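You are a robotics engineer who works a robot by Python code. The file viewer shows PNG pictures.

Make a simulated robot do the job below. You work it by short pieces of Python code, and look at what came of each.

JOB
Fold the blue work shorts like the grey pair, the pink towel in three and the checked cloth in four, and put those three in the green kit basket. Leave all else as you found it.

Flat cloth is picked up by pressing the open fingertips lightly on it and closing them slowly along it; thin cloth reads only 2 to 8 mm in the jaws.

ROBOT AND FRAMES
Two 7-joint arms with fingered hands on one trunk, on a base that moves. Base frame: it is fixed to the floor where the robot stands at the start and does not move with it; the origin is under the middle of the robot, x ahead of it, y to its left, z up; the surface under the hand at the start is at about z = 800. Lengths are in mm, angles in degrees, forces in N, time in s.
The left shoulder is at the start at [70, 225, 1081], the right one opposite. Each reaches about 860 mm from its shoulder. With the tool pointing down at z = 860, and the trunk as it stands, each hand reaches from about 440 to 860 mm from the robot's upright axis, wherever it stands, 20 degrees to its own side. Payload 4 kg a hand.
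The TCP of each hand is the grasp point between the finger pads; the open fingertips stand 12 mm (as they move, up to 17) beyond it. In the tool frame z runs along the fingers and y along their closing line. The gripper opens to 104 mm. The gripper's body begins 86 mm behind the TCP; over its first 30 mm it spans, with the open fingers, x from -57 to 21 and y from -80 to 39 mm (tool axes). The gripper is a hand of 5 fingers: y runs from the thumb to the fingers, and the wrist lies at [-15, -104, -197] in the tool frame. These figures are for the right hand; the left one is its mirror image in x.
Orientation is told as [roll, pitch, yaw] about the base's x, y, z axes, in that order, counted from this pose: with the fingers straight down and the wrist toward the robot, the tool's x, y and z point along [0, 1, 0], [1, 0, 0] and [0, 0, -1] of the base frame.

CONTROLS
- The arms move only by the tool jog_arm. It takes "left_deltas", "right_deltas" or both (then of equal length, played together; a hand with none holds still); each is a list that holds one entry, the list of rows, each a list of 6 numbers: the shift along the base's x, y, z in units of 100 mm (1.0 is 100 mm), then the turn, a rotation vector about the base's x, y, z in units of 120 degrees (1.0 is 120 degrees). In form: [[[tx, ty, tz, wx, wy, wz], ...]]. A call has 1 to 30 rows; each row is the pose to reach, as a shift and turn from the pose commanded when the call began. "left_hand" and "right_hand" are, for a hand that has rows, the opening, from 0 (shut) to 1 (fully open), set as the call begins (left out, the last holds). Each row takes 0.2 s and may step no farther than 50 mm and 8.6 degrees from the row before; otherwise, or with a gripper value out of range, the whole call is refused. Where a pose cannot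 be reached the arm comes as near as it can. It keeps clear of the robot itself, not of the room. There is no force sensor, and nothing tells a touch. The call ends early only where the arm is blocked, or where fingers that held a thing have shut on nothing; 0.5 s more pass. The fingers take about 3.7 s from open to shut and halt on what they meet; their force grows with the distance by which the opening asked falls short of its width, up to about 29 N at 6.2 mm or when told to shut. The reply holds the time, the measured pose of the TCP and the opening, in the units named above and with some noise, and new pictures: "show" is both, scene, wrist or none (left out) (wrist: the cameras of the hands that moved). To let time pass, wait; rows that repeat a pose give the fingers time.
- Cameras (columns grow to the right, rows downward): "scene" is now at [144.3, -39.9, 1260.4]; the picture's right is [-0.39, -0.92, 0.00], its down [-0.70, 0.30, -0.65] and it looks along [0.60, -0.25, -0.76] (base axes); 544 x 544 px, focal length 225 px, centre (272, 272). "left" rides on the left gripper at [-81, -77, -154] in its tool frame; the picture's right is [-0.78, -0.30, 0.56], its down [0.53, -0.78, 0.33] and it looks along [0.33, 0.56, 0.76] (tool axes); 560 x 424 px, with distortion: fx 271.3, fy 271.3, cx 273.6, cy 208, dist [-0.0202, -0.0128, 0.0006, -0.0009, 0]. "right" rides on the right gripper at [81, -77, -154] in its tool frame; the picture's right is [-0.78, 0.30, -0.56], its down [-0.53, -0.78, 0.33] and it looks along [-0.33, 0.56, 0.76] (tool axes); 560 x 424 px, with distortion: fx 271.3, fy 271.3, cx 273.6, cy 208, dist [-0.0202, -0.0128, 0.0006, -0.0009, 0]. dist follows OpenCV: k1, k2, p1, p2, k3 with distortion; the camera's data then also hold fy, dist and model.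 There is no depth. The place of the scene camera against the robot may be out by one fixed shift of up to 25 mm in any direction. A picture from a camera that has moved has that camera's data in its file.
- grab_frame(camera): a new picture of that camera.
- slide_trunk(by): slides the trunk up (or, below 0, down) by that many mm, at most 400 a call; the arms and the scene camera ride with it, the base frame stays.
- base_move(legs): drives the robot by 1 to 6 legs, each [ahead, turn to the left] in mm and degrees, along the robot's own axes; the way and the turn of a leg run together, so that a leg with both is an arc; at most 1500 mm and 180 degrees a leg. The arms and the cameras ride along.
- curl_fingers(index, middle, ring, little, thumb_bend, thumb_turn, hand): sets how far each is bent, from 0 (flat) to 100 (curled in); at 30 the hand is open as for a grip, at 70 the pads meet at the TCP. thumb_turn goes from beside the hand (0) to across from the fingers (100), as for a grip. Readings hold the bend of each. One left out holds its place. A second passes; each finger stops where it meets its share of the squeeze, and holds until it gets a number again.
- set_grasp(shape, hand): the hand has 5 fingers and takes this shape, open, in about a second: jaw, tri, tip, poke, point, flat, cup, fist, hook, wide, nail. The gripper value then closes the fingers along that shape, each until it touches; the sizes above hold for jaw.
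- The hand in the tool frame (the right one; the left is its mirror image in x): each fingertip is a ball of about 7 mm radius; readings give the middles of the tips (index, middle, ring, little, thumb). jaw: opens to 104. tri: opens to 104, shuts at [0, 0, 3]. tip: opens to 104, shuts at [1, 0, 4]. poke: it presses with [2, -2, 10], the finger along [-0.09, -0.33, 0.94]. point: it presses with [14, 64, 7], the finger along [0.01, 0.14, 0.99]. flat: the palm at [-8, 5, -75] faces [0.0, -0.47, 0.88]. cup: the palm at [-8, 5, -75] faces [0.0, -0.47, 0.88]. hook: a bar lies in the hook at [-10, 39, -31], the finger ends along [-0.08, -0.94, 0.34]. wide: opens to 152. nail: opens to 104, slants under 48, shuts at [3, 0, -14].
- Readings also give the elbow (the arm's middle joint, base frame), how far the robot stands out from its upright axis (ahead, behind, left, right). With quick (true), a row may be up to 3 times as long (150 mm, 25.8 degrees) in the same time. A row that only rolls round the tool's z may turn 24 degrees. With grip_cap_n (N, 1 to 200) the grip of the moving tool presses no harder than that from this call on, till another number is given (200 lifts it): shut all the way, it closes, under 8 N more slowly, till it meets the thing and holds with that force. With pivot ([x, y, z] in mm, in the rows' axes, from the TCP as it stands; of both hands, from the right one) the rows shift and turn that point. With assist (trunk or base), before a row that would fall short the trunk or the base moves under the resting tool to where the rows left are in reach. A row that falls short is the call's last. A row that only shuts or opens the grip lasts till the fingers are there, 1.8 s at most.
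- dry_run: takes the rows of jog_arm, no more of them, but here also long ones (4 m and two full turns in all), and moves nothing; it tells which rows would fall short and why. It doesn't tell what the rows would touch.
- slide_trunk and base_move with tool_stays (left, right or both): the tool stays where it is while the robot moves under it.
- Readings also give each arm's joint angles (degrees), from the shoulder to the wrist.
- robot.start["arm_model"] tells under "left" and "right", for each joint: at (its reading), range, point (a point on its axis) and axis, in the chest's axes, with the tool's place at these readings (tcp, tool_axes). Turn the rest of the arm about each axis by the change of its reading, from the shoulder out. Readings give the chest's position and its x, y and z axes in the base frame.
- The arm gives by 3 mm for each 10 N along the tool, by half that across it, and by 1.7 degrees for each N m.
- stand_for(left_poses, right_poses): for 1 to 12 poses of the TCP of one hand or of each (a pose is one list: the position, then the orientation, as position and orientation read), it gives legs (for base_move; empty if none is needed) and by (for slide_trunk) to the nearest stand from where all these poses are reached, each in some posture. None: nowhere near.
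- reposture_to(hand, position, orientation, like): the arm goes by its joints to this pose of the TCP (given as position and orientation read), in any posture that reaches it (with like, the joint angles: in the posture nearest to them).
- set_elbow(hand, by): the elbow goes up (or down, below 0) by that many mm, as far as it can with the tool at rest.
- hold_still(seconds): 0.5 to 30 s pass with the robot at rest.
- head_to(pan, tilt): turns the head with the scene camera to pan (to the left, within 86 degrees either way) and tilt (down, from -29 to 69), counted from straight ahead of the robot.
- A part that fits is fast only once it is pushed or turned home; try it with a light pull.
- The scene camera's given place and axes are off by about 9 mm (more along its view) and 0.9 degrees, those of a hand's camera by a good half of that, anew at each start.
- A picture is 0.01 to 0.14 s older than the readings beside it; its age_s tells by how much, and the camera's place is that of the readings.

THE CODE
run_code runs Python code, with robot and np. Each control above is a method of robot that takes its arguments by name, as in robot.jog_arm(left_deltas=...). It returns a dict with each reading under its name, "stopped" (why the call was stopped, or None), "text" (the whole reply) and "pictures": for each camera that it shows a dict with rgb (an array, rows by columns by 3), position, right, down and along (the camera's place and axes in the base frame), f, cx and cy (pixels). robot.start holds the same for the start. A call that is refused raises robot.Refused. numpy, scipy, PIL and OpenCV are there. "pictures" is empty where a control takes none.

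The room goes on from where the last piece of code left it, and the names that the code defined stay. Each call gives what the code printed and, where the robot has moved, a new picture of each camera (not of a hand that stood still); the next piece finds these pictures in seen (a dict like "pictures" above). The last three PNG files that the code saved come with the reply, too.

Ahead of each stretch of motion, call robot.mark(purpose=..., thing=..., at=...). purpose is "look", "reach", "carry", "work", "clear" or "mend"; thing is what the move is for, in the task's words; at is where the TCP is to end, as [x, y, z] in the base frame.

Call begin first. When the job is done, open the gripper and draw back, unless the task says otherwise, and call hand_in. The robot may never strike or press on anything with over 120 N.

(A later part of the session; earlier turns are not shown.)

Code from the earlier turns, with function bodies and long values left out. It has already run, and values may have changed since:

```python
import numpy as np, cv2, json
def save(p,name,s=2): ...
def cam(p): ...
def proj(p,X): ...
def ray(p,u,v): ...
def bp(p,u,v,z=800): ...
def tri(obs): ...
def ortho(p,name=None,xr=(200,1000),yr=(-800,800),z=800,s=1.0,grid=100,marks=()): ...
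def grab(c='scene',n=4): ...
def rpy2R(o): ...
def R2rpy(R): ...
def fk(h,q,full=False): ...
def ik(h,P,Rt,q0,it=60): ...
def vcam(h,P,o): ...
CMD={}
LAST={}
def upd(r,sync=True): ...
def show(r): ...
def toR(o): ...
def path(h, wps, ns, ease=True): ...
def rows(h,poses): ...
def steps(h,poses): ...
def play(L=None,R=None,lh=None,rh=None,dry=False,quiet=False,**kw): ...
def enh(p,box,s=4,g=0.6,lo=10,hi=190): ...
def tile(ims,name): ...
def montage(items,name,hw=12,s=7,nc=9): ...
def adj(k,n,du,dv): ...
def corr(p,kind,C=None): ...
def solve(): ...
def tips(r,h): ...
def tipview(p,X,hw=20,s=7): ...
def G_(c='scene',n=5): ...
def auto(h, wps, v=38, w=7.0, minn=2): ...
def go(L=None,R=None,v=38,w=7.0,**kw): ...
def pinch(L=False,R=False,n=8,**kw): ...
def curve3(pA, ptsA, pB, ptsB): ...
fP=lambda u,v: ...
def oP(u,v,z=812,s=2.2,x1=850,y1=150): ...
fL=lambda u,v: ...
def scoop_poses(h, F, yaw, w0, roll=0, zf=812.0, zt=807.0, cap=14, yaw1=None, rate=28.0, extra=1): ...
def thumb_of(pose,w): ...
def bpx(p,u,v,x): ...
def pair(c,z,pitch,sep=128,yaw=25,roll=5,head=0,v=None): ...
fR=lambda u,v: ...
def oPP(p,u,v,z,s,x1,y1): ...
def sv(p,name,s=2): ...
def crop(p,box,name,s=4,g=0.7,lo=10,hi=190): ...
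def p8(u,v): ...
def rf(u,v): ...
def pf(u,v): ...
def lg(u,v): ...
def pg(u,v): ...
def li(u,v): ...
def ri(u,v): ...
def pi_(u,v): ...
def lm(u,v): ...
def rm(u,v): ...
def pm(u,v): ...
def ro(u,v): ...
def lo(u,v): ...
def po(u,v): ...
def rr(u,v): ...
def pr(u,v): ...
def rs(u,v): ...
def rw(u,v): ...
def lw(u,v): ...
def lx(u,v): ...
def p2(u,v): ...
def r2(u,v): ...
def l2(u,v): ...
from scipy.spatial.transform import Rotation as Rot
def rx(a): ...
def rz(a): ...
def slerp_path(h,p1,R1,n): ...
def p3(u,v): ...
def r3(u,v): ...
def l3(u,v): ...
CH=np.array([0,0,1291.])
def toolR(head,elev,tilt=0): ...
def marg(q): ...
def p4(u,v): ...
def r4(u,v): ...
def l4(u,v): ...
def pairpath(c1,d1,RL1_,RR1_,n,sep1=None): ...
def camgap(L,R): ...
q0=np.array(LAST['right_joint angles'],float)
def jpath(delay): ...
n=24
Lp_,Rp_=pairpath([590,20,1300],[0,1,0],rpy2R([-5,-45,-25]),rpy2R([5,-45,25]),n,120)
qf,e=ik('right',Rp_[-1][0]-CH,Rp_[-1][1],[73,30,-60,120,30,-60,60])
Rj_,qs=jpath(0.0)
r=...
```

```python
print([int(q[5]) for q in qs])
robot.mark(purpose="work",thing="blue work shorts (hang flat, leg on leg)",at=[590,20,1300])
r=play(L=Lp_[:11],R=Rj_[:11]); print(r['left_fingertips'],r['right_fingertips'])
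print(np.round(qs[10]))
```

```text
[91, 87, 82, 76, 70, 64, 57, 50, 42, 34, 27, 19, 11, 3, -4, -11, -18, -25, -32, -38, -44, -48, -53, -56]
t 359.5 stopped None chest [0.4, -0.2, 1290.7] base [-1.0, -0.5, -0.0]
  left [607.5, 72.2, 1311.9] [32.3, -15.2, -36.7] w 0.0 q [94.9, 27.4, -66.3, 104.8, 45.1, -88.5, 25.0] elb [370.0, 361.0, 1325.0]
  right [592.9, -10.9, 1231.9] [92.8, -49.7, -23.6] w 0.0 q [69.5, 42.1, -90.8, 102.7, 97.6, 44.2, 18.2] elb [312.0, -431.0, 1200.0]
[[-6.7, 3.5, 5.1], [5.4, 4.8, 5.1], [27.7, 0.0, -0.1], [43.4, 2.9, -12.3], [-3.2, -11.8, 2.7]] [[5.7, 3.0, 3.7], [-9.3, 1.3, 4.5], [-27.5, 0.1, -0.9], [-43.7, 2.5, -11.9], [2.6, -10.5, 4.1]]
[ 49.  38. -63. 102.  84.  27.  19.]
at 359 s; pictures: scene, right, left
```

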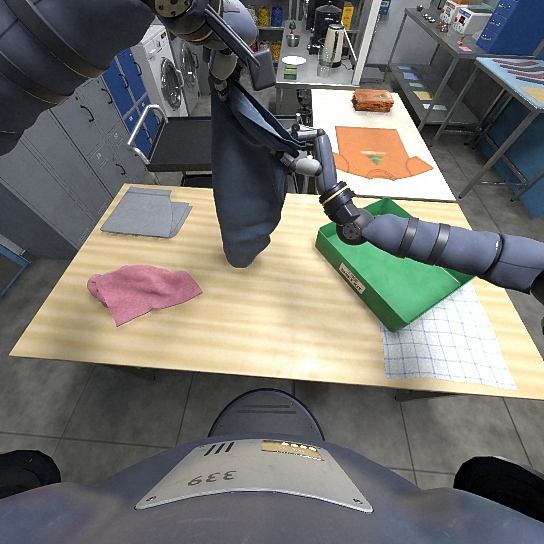

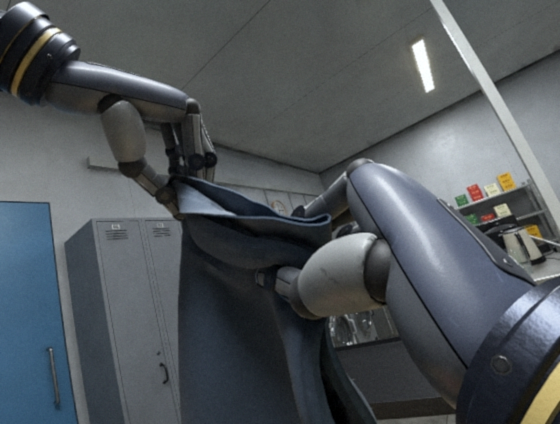

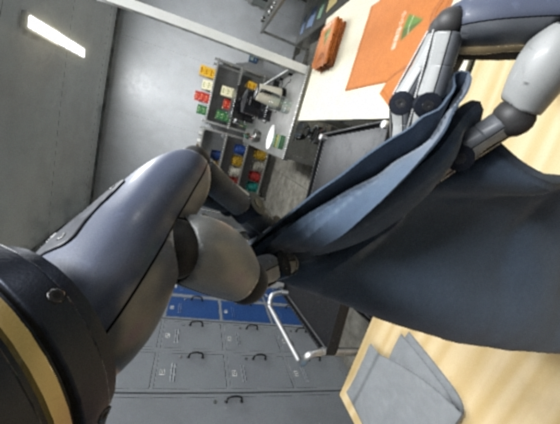

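```python
q0=np.array(LAST['right_joint angles'],float)
import io,contextlib
def quiet_dry(L,R):
    f=io.StringIO()
    with contextlib.redirect_stdout(f): r=play(L=L,R=R,dry=True)
    return r['text'].split('\n')[0][:110]
res={}
for n in (15,17):
  Lp_,Rp_=pairpath([590,20,1300],[0,1,0],rpy2R([-5,-45,-25]),rpy2R([5,-45,25]),n,120)
  qf,e=ik('right',Rp_[-1][0]-CH,Rp_[-1][1],[85,40,-75,120,40,-55,60])
  for dl in (0.0,0.2,0.4,0.55):
    Rj_,qs=jpath(dl); res[n,dl]=(Lp_,Rj_)
    print(n,dl,np.round(steps('right',Rj_),1),round(camgap(Lp_,Rj_)),quiet_dry(Lp_,Rj_))
print(np.round(qf))
```

```text
15 0.0 [6.3 6.1] 140 every row is in reach
15 0.2 [6.3 6.4] 140 every row is in reach
15 0.4 [6.3 6.9] 140 every row is in reach
15 0.55 [6.3 7.4] 140 every row is in reach
17 0.0 [5.5 5.3] 140 every row is in reach
17 0.2 [5.5 5.7] 140 every row is in reach
17 0.4 [5.5 6.1] 140 every row is in reach
17 0.55 [5.5 6.6] 140 every row is in reach
[ 85.  44. -69. 120.  29. -52.  66.]
at 363 s; pictures: scene
```

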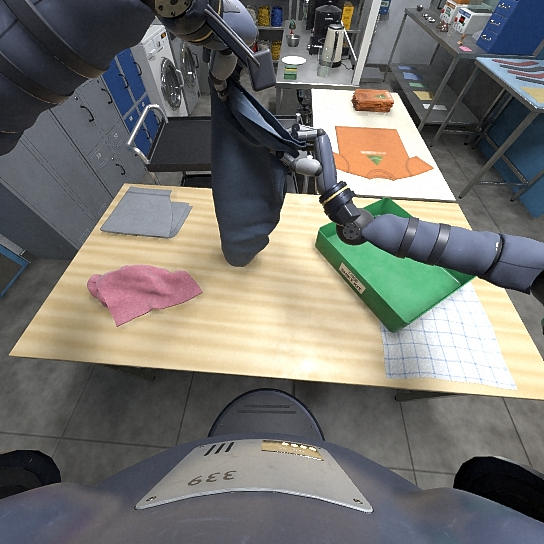

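```python
Lp_,Rj_=res[15,0.2]
r=play(L=Lp_,R=Rj_); print(r['left_fingertips'],r['right_fingertips'])
R6=G_('right',6);L6=G_('left',6);P6=G_('scene',8)
crop(R6,(0,100,400,424),'a.png',s=2.5,g=0.6,lo=5,hi=150); crop(L6,(200,100,560,424),'b.png',s=2.8,g=0.6,hi=170); crop(P6,(170,60,380,320),'c.png',s=4.5,g=0.6)
```

```text
t 367.4 stopped None chest [0.5, 0.3, 1291.9] base [-1.0, -0.5, -0.0]
  left [589.4, 80.9, 1302.4] [-4.8, -44.9, -24.6] w 0.0 q [68.9, 44.8, -49.3, 121.4, 35.3, -55.4, 49.4] elb [303.0, 447.0, 1216.0]
  right [590.3, -39.1, 1299.5] [5.0, -45.0, 24.9] w 0.0 q [76.2, 41.2, -59.6, 120.0, 29.6, -55.8, 58.3] elb [325.0, -429.0, 1240.0]
[[-6.9, 5.1, 5.2], [5.8, 5.2, 5.8], [27.7, 0.0, -0.1], [43.4, 2.9, -12.3], [-2.3, -11.8, 3.5]] [[7.1, 3.0, 3.6], [-9.3, 0.6, 2.9], [-27.5, 0.1, -0.9], [-43.7, 2.5, -11.9], [1.9, -12.8, 4.4]]
at 368 s; pictures: scene, right, left, a.png, b.png, c.png
```

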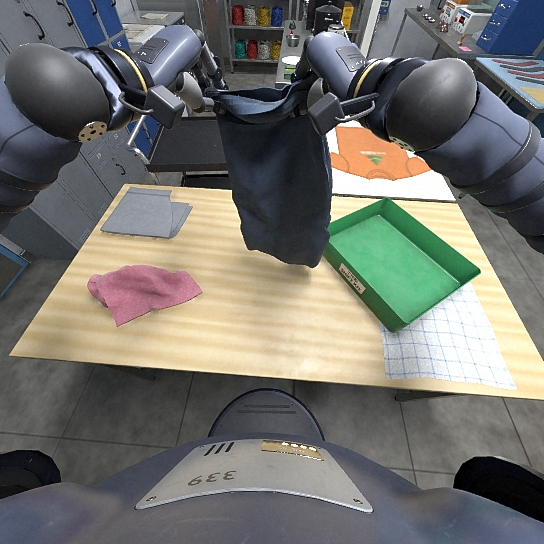

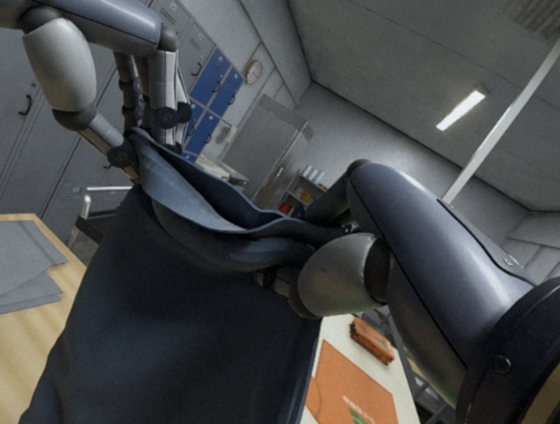

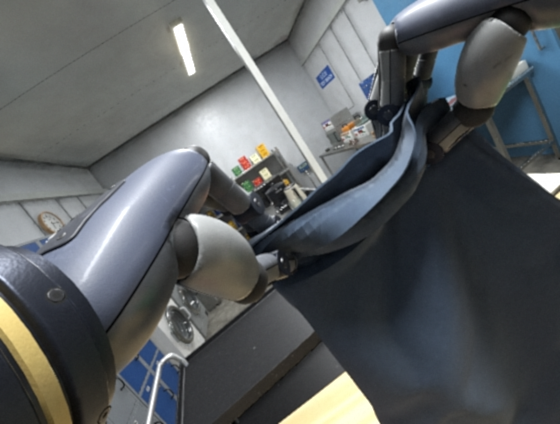

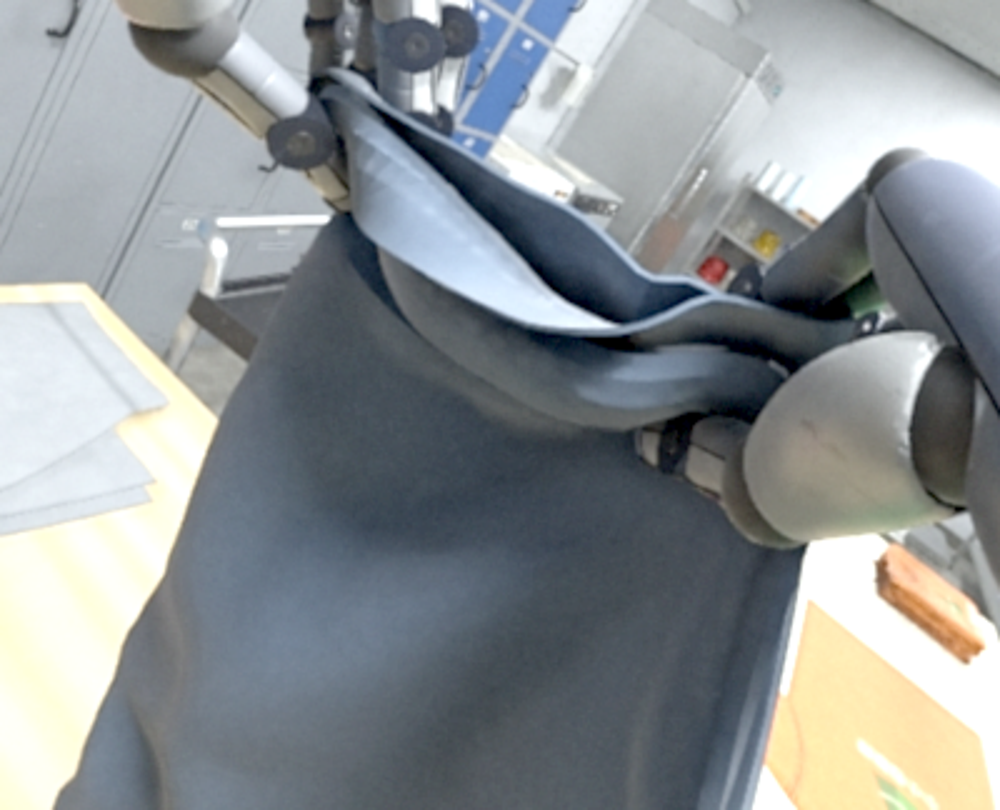

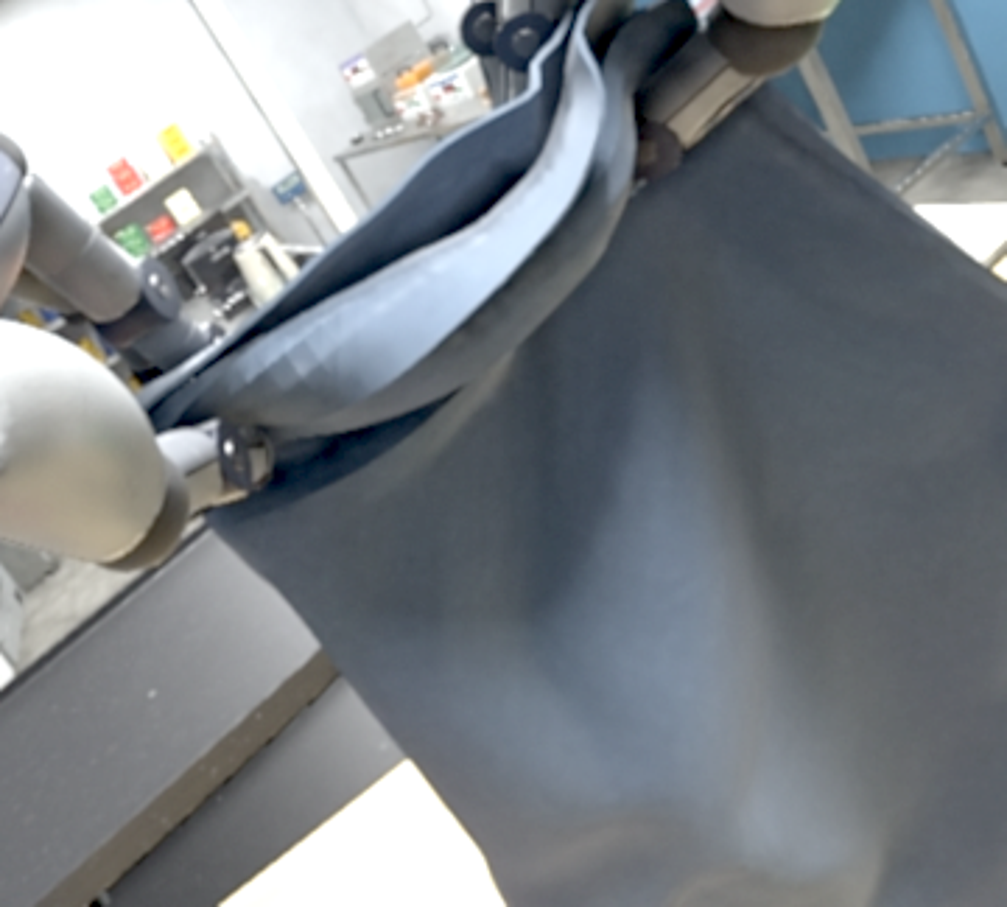

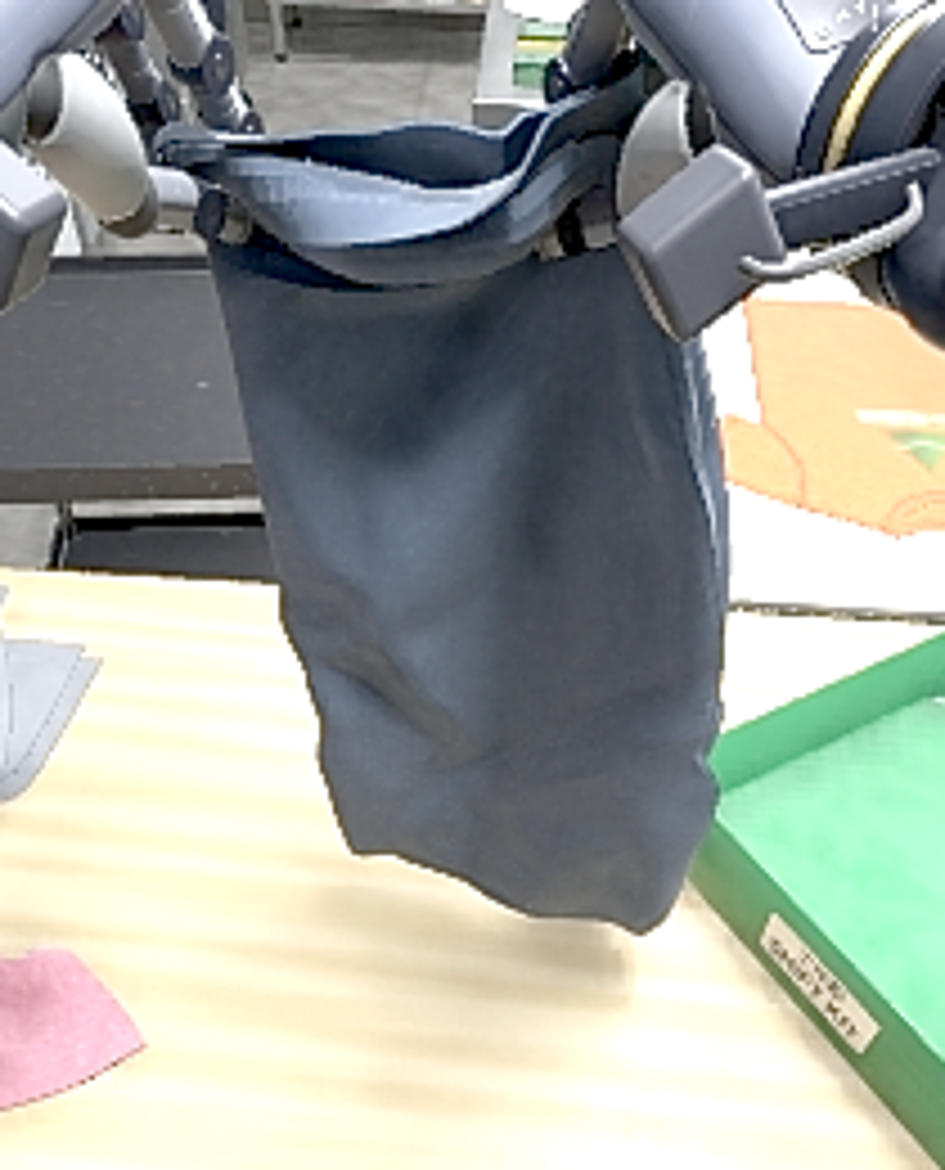

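```python
def onplane(p,u,v,x):
    a=bp(p,u,v,800); c=np.array(p['position']); t=(x-c[0])/(a[0]-c[0]); return c+(a-c)*t
for n_,(u,v) in [('inner hem',(350,850)),('outer hem',(645,935)),('mid hem',(520,912)),('crotch',(283,610)),('outer mid',(725,600))]:
    print(n_,[np.round(onplane(P6,170+u/4.5-0.4,60+v/4.5-0.4,x)) for x in (570,590,610)])
print(LAST['stands out'],LAST['trunk travel left (down, up)'])
w=[pair((660,50),1225,-45,120),pair((560,50),1080,-35,120),pair((400,50),930,-22,120)]
P=go(L=[a for a,b in w],R=[b for a,b in w],v=30,plan=True)
r=play(L=P['left'],R=P['right'],dry=True)
```

```text
inner hem [array([570.,  64., 935.]), array([590.,  67., 909.]), array([610.,  71., 884.])]
outer hem [array([ 570., -147.,  841.]), array([ 590., -154.,  811.]), array([ 610., -160.,  781.])]
mid hem [array([570., -53., 867.]), array([590., -55., 839.]), array([610., -57., 810.])]
crotch [array([ 570.,   83., 1127.]), array([ 590.,   87., 1110.]), array([ 610.,   91., 1094.])]
outer mid [array([ 570., -136., 1138.]), array([ 590., -142., 1123.]), array([ 610., -148., 1107.])]
[620.0, 270.0, 520.0, 500.0] [-786.0, 154.0]
L steps [34.9  1.7]
R steps [34.9  1.7]
every row is in reach
left fingertips at the last pose, as now bent (base frame): [[402.0, 101.0, 929.0], [408.0, 113.0, 927.0], [412.0, 136.0, 929.0], [417.0, 151.0, 939.0], [390.0, 113.0, 924.0]]
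right fingertips at the last pose, as now bent (base frame): [[400.0, -2.0, 928.0], [404.0, -17.0, 927.0], [412.0, -34.0, 928.0], [417.0, -50.0, 939.0], [390.0, -12.0, 922.0]]
at 370 s; pictures: scene
```

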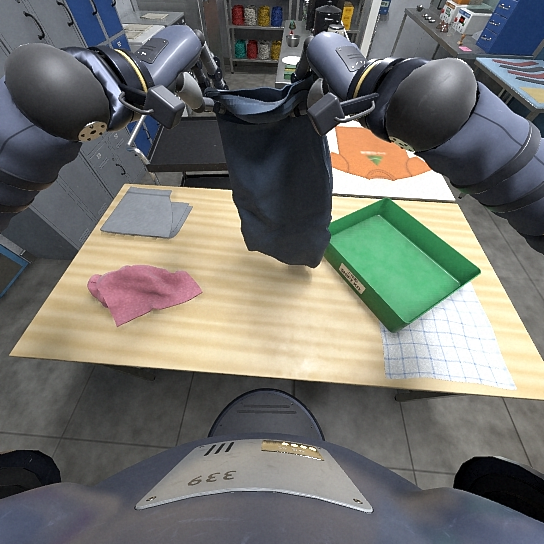

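```python
w=[pair((655,85),1240,-45,120),pair((570,90),1090,-35,120),pair((400,90),930,-22,120)]
robot.mark(purpose="work",thing="blue work shorts (lay the legs flat, check the hems)",at=[400,90,930])
r=go(L=[a for a,b in w],R=[b for a,b in w],v=30)
print(r['left_fingertips'],r['right_fingertips'])
R7=G_('right',6);L7=G_('left',6);P7=G_('scene',10)
crop(R7,(60,0,400,300),'a.png',s=3,g=0.7,lo=5,hi=170); crop(L7,(200,0,560,300),'b.png',s=2.8,g=0.7,hi=170); crop(P7,(190,215,320,335),'c.png',s=8,g=0.8)
```

```text
t 374.1 stopped None chest [0.3, 0.1, 1291.1] base [-1.0, -0.5, -0.0]
  left [398.7, 149.3, 932.1] [-5.0, -21.9, -24.5] w 0.0 q [4.9, 62.3, -49.1, 134.0, -6.5, -38.3, 63.0] elb [97.0, 510.0, 1126.0]
  right [399.2, 30.9, 930.4] [5.2, -22.3, 24.9] w 0.0 q [33.7, 31.3, -83.0, 125.8, -15.2, -67.0, 71.8] elb [234.0, -380.0, 1049.0]
[[-6.9, 5.1, 5.2], [5.8, 5.2, 5.8], [27.7, 0.0, -0.1], [43.4, 2.9, -12.3], [-2.3, -11.8, 3.5]] [[7.1, 3.0, 3.6], [-9.3, 0.6, 2.9], [-27.5, 0.1, -0.9], [-43.7, 2.5, -11.9], [1.9, -12.8, 4.4]]
at 374 s; pictures: scene, right, left, a.png, b.png, c.png
```

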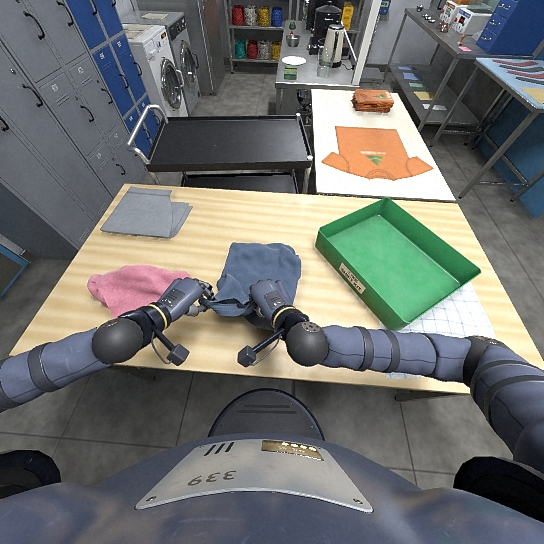

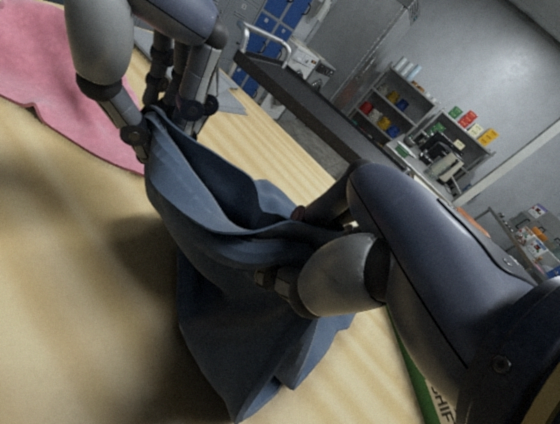

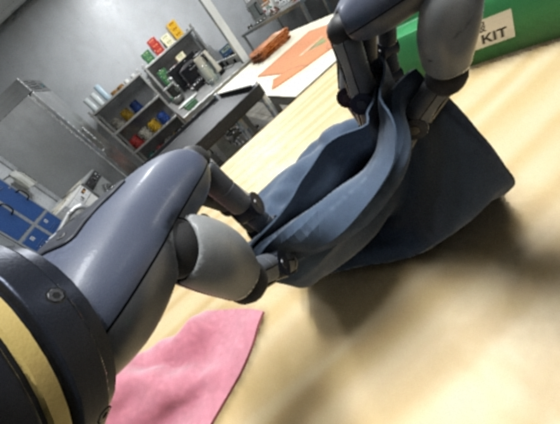

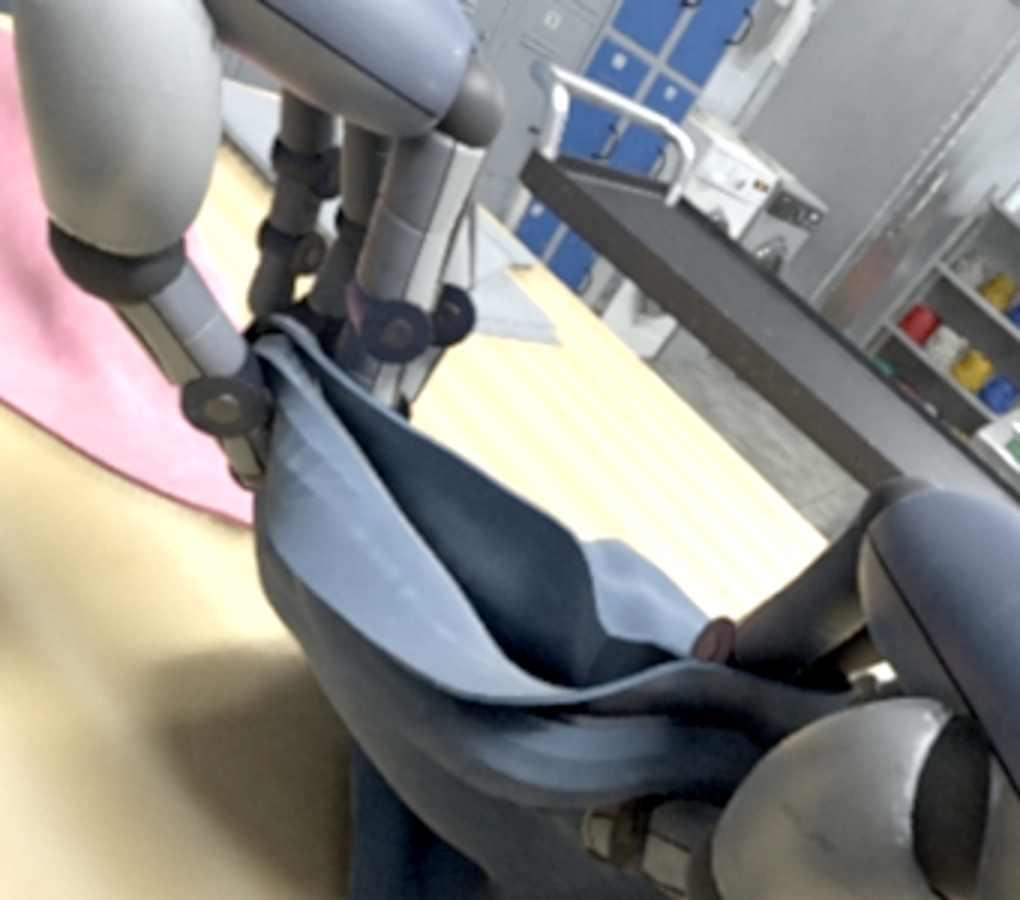

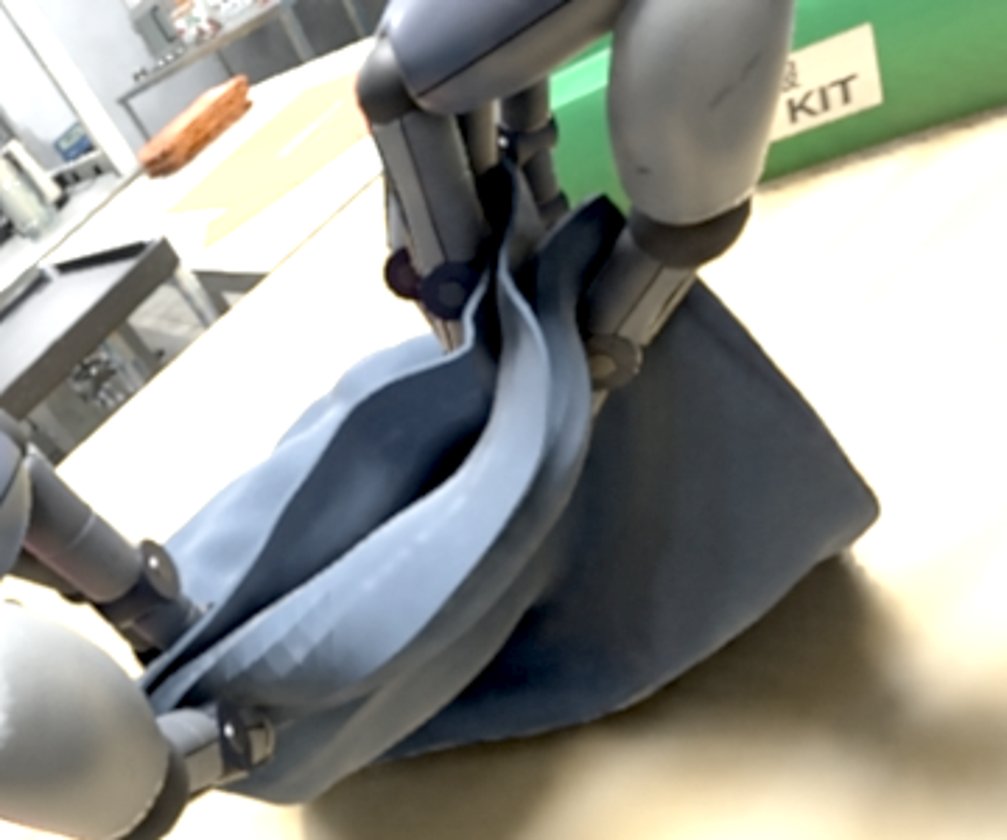

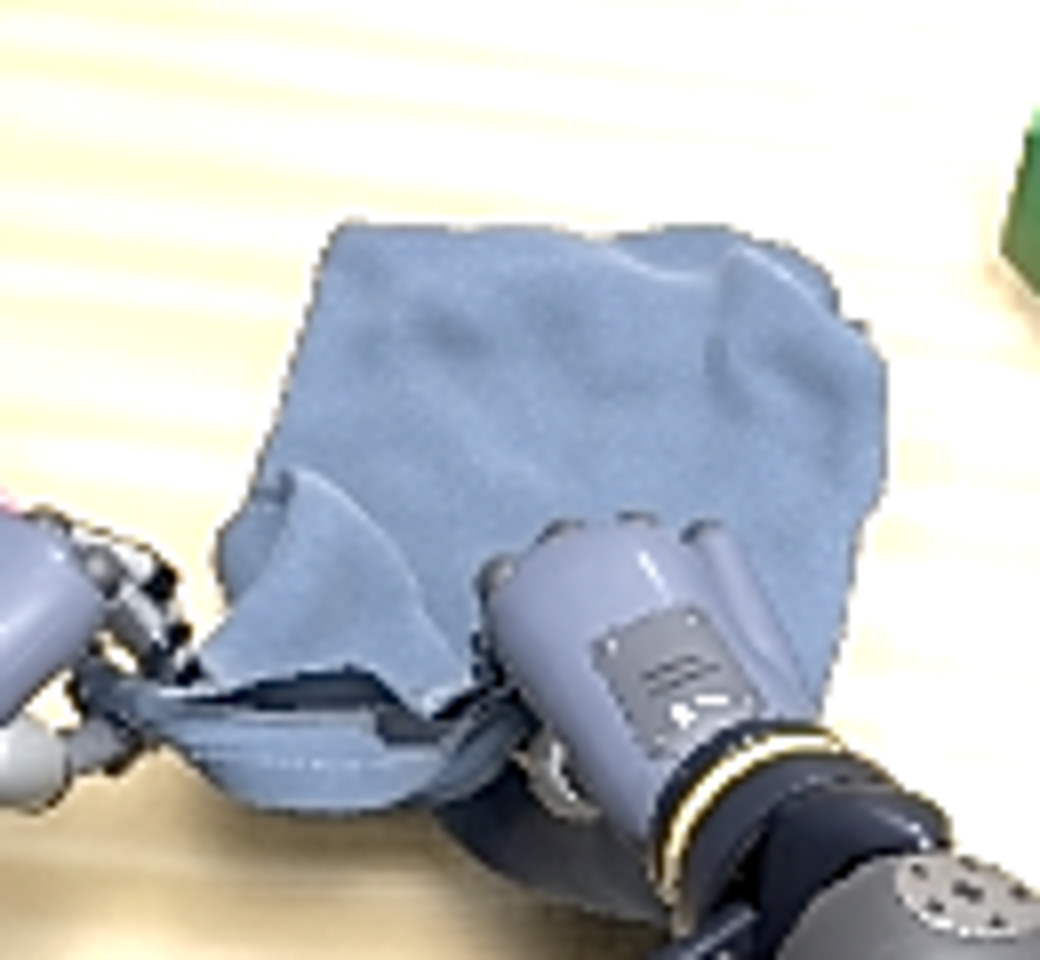

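```python
P7=G_('scene',20)
ortho(P7,'a.png',(380,760),(-160,220),808,3.0,20)
crop(P7,(222,235,308,280),'b.png',s=13,g=1.0,lo=60,hi=170)
ortho(P7,'c.png',(660,1040),(300,680),808,3.0,20)
```

```text
at 374 s; pictures: a.png, b.png, c.png
```

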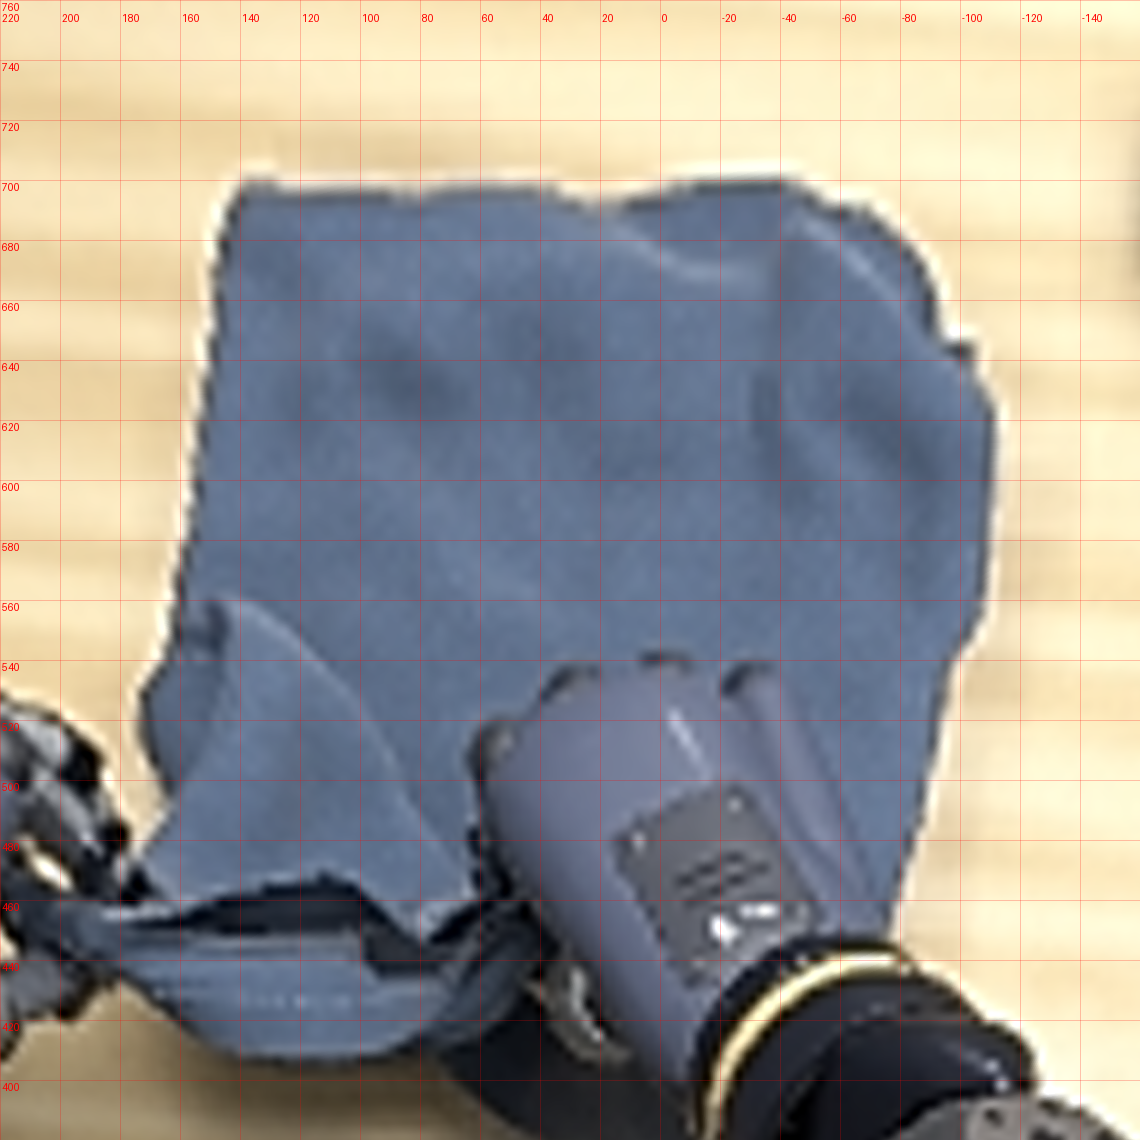

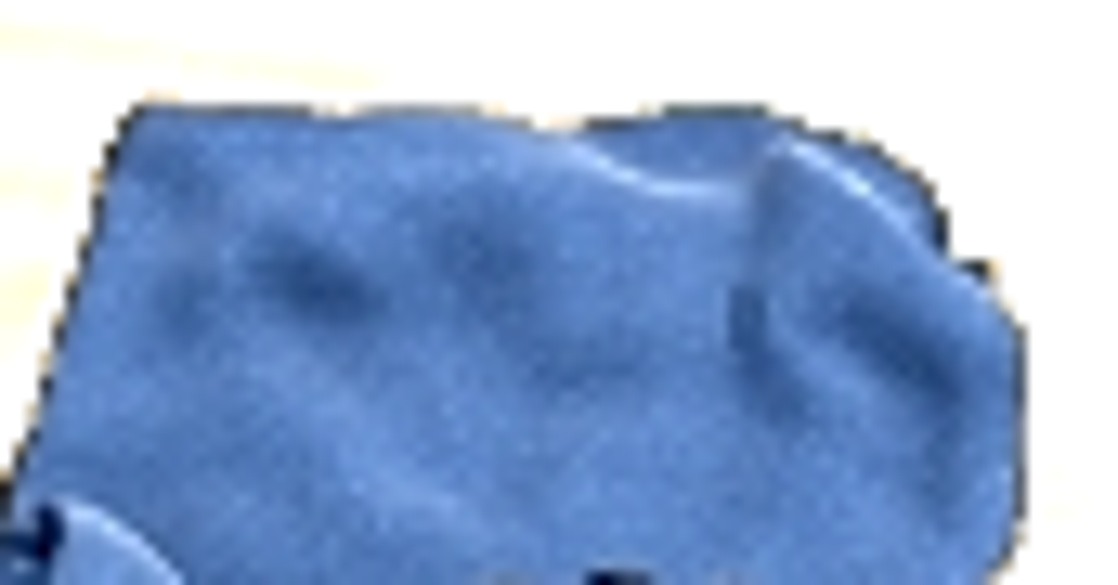

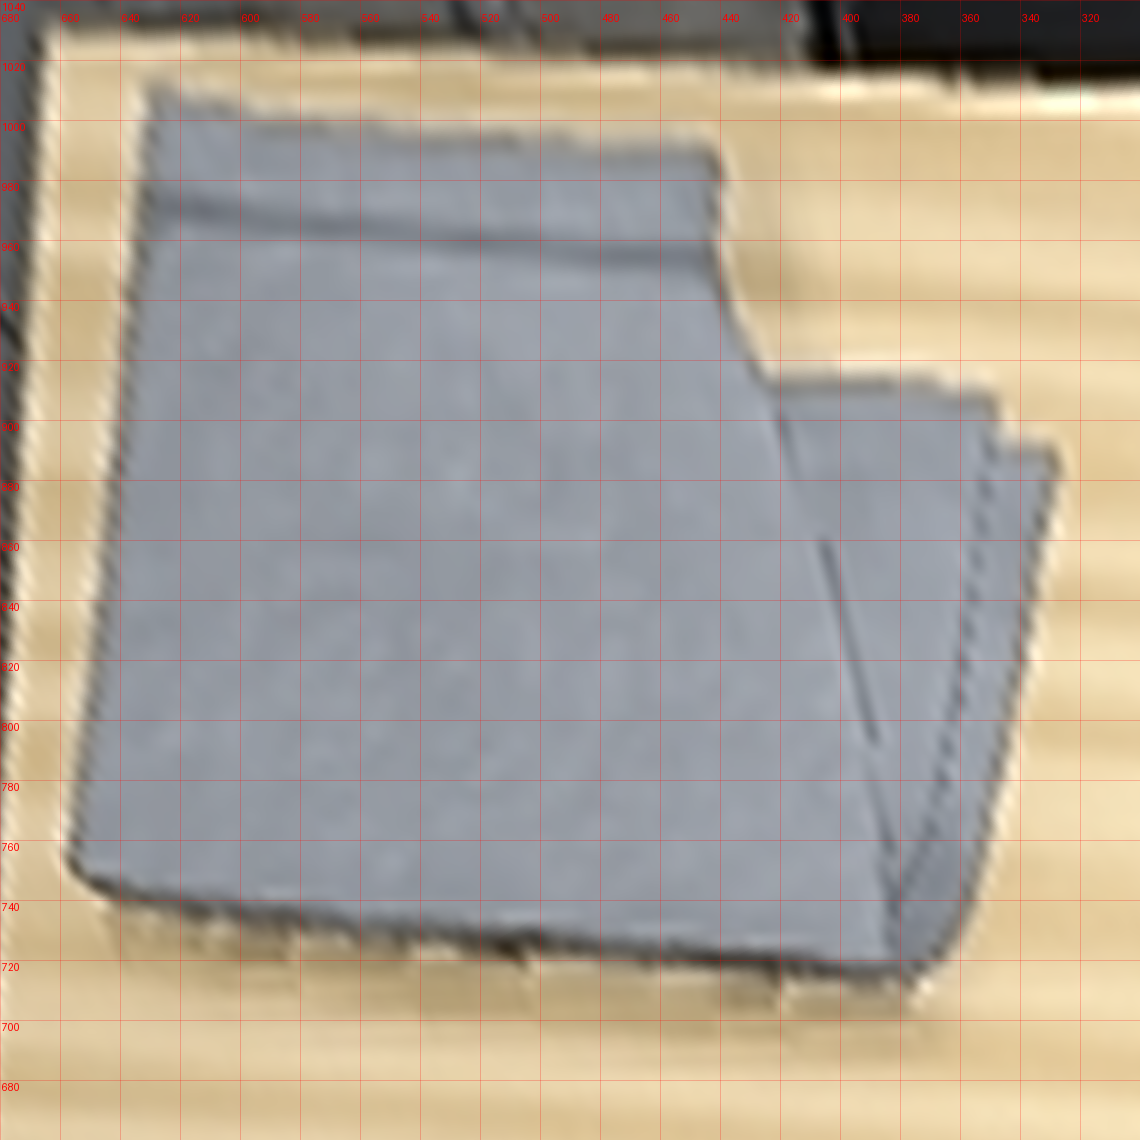

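```python
w=[pair((345,90),880,-15,120),pair((315,90),835,-10,120)]
P=go(L=[a for a,b in w],R=[b for a,b in w],v=22,plan=True)
r=play(L=P['left'],R=P['right'],dry=True)
if 'every row is in reach' in r['text']:
    robot.mark(purpose="work",thing="blue work shorts (pull the legs straight)",at=[315,90,835])
    r=play(L=P['left'],R=P['right'])
    R7=G_('right',6);L7=G_('left',6);P7=G_('scene',14)
    ortho(P7,'a.png',(300,760),(-180,240),808,2.5,20)
    crop(R7,(100,60,460,424),'b.png',s=2.8,g=0.7,lo=5,hi=170); crop(L7,(200,0,560,300),'c.png',s=2.8,g=0.7,hi=170)
```

```text
L steps [21.4  2. ]
R steps [21.4  2. ]
every row is in reach
left fingertips at the last pose, as now bent (base frame): [[317.0, 142.0, 832.0], [322.0, 153.0, 830.0], [327.0, 176.0, 833.0], [334.0, 190.0, 844.0], [303.0, 153.0, 831.0]]
right fingertips at the last pose, as now bent (base frame): [[315.0, 38.0, 833.0], [319.0, 23.0, 832.0], [326.0, 6.0, 833.0], [334.0, -9.0, 844.0], [303.0, 27.0, 830.0]]
t 376.0 stopped None chest [0.1, 0.1, 1291.8] base [-1.0, -0.5, -0.0]
  left [313.4, 149.0, 837.7] [-4.9, -10.1, -24.6] w 0.0 q [-4.2, 58.8, -56.0, 129.5, -14.3, -41.1, 63.8] elb [67.0, 499.0, 1106.0]
  right [314.1, 31.6, 836.2] [5.2, -10.5, 24.9] w 0.0 q [25.2, 28.8, -90.1, 120.0, -18.2, -69.1, 75.0] elb [197.0, -367.0, 1021.0]
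at 376 s; pictures: scene, right, left, a.png, b.png, c.png
```

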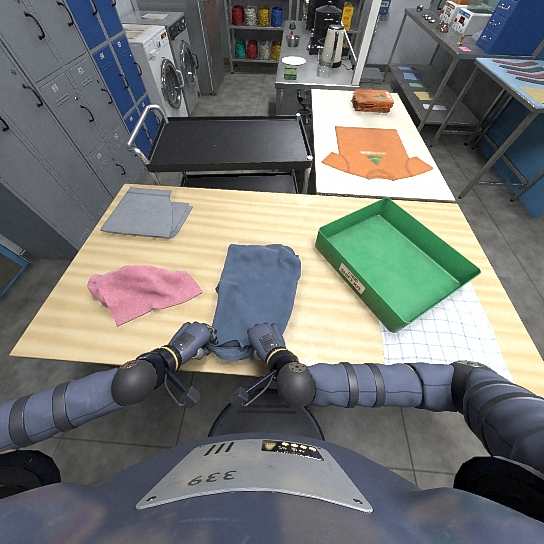

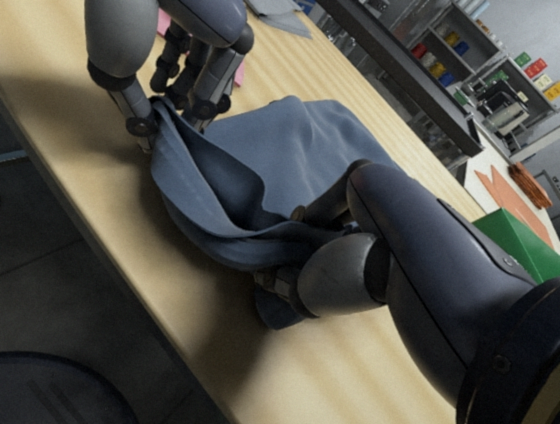

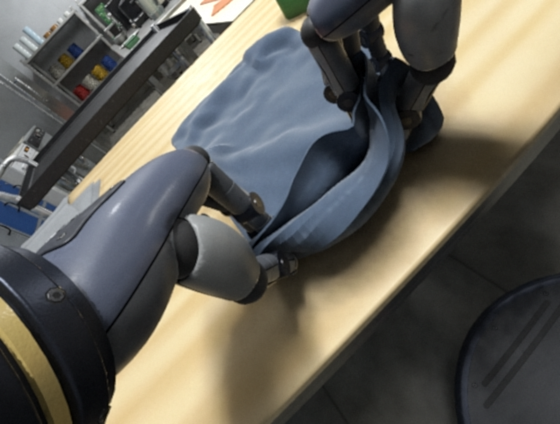

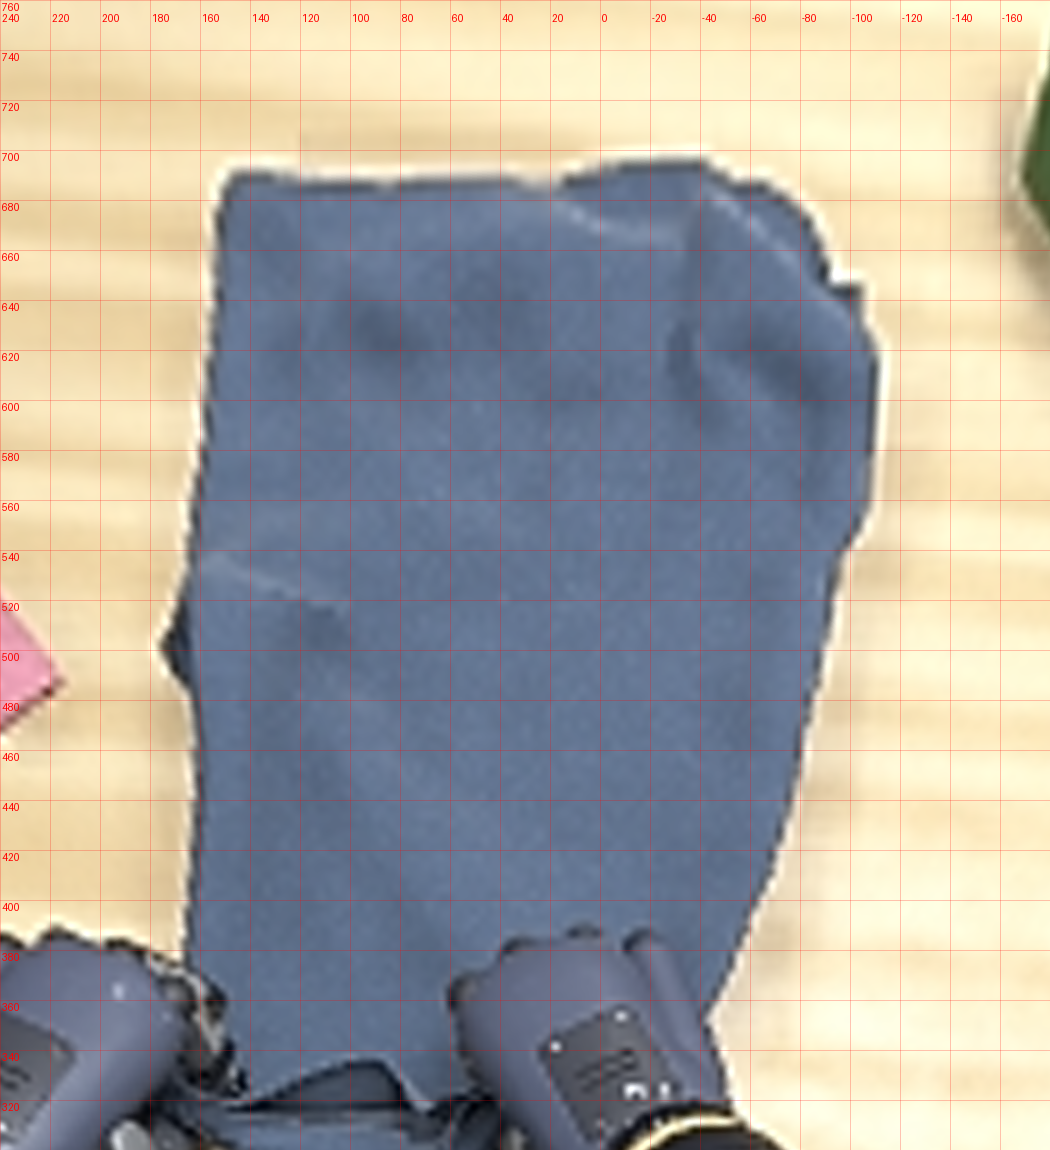

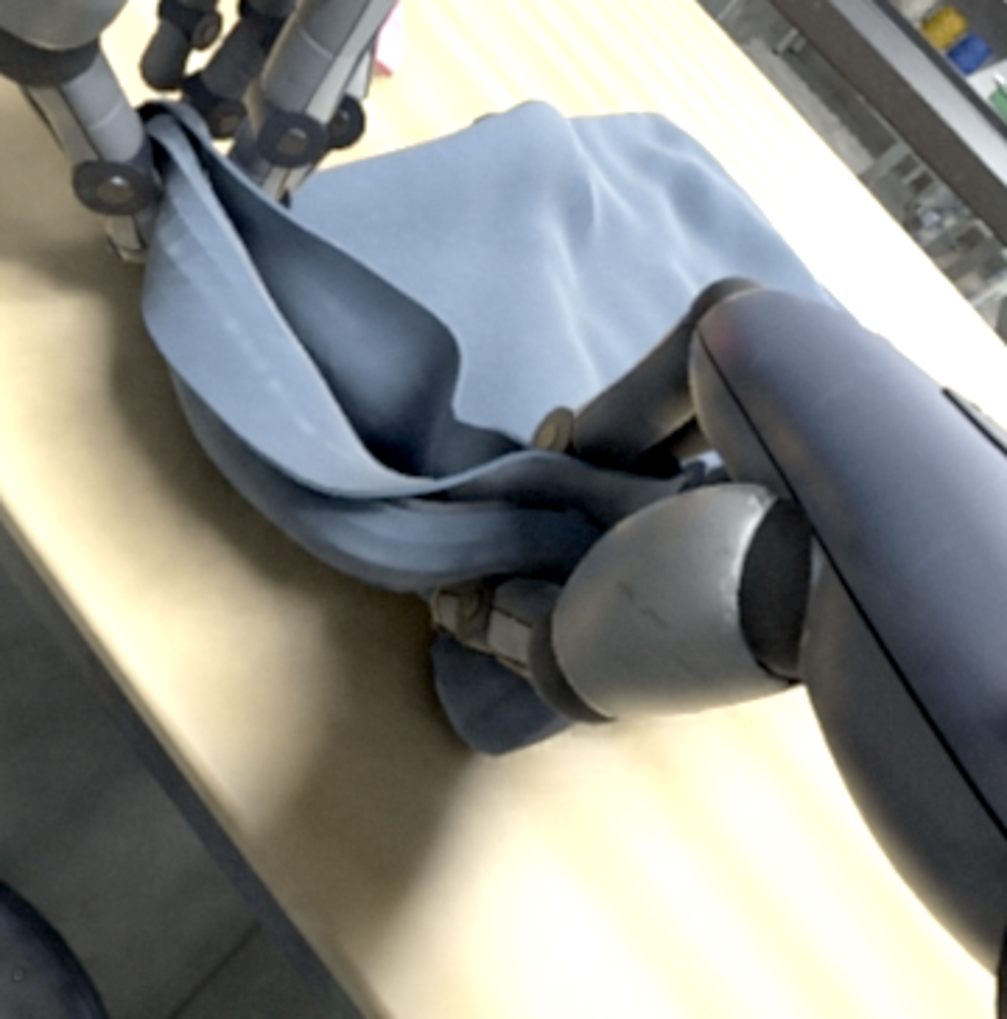

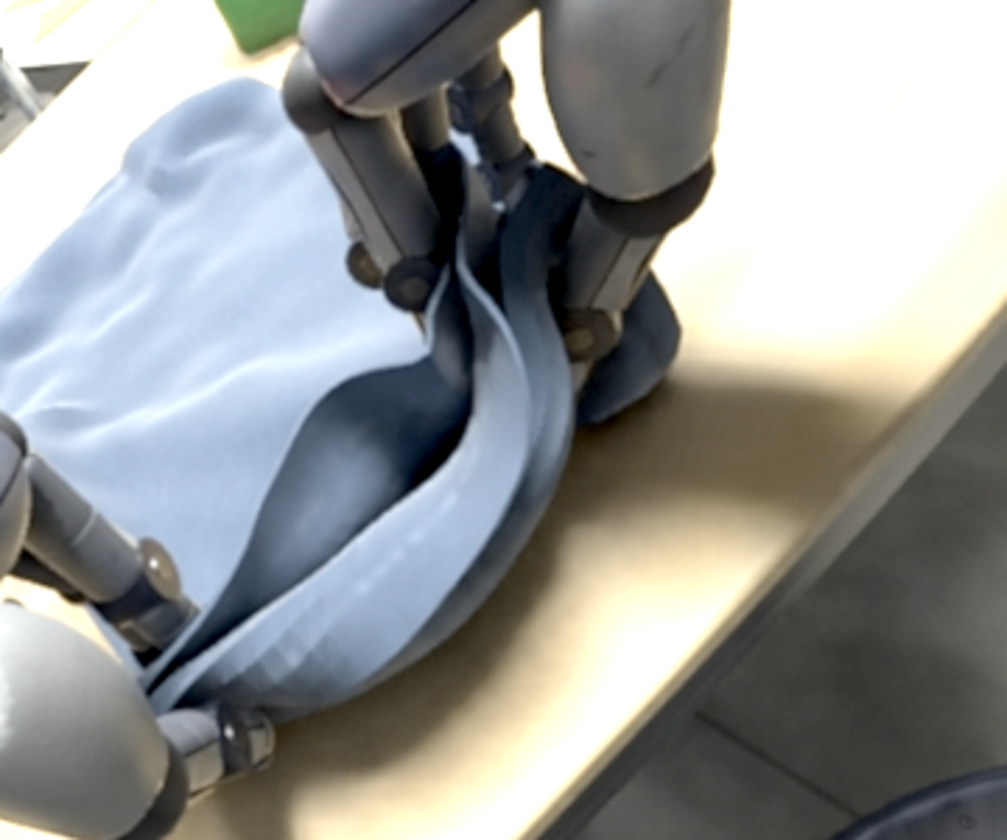

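```python
ortho(P7,'a.png',(300,920),(-720,-100),890,1.8,50)
ortho(P7,'b.png',(200,920),(-780,-100),803,1.6,50)
print(LAST['robot x, y, heading'],LAST['stands out'])
```

```text
[-1.0, -0.5, -0.0] [360.0, 270.0, 570.0, 430.0]
at 376 s; pictures: a.png, b.png
```

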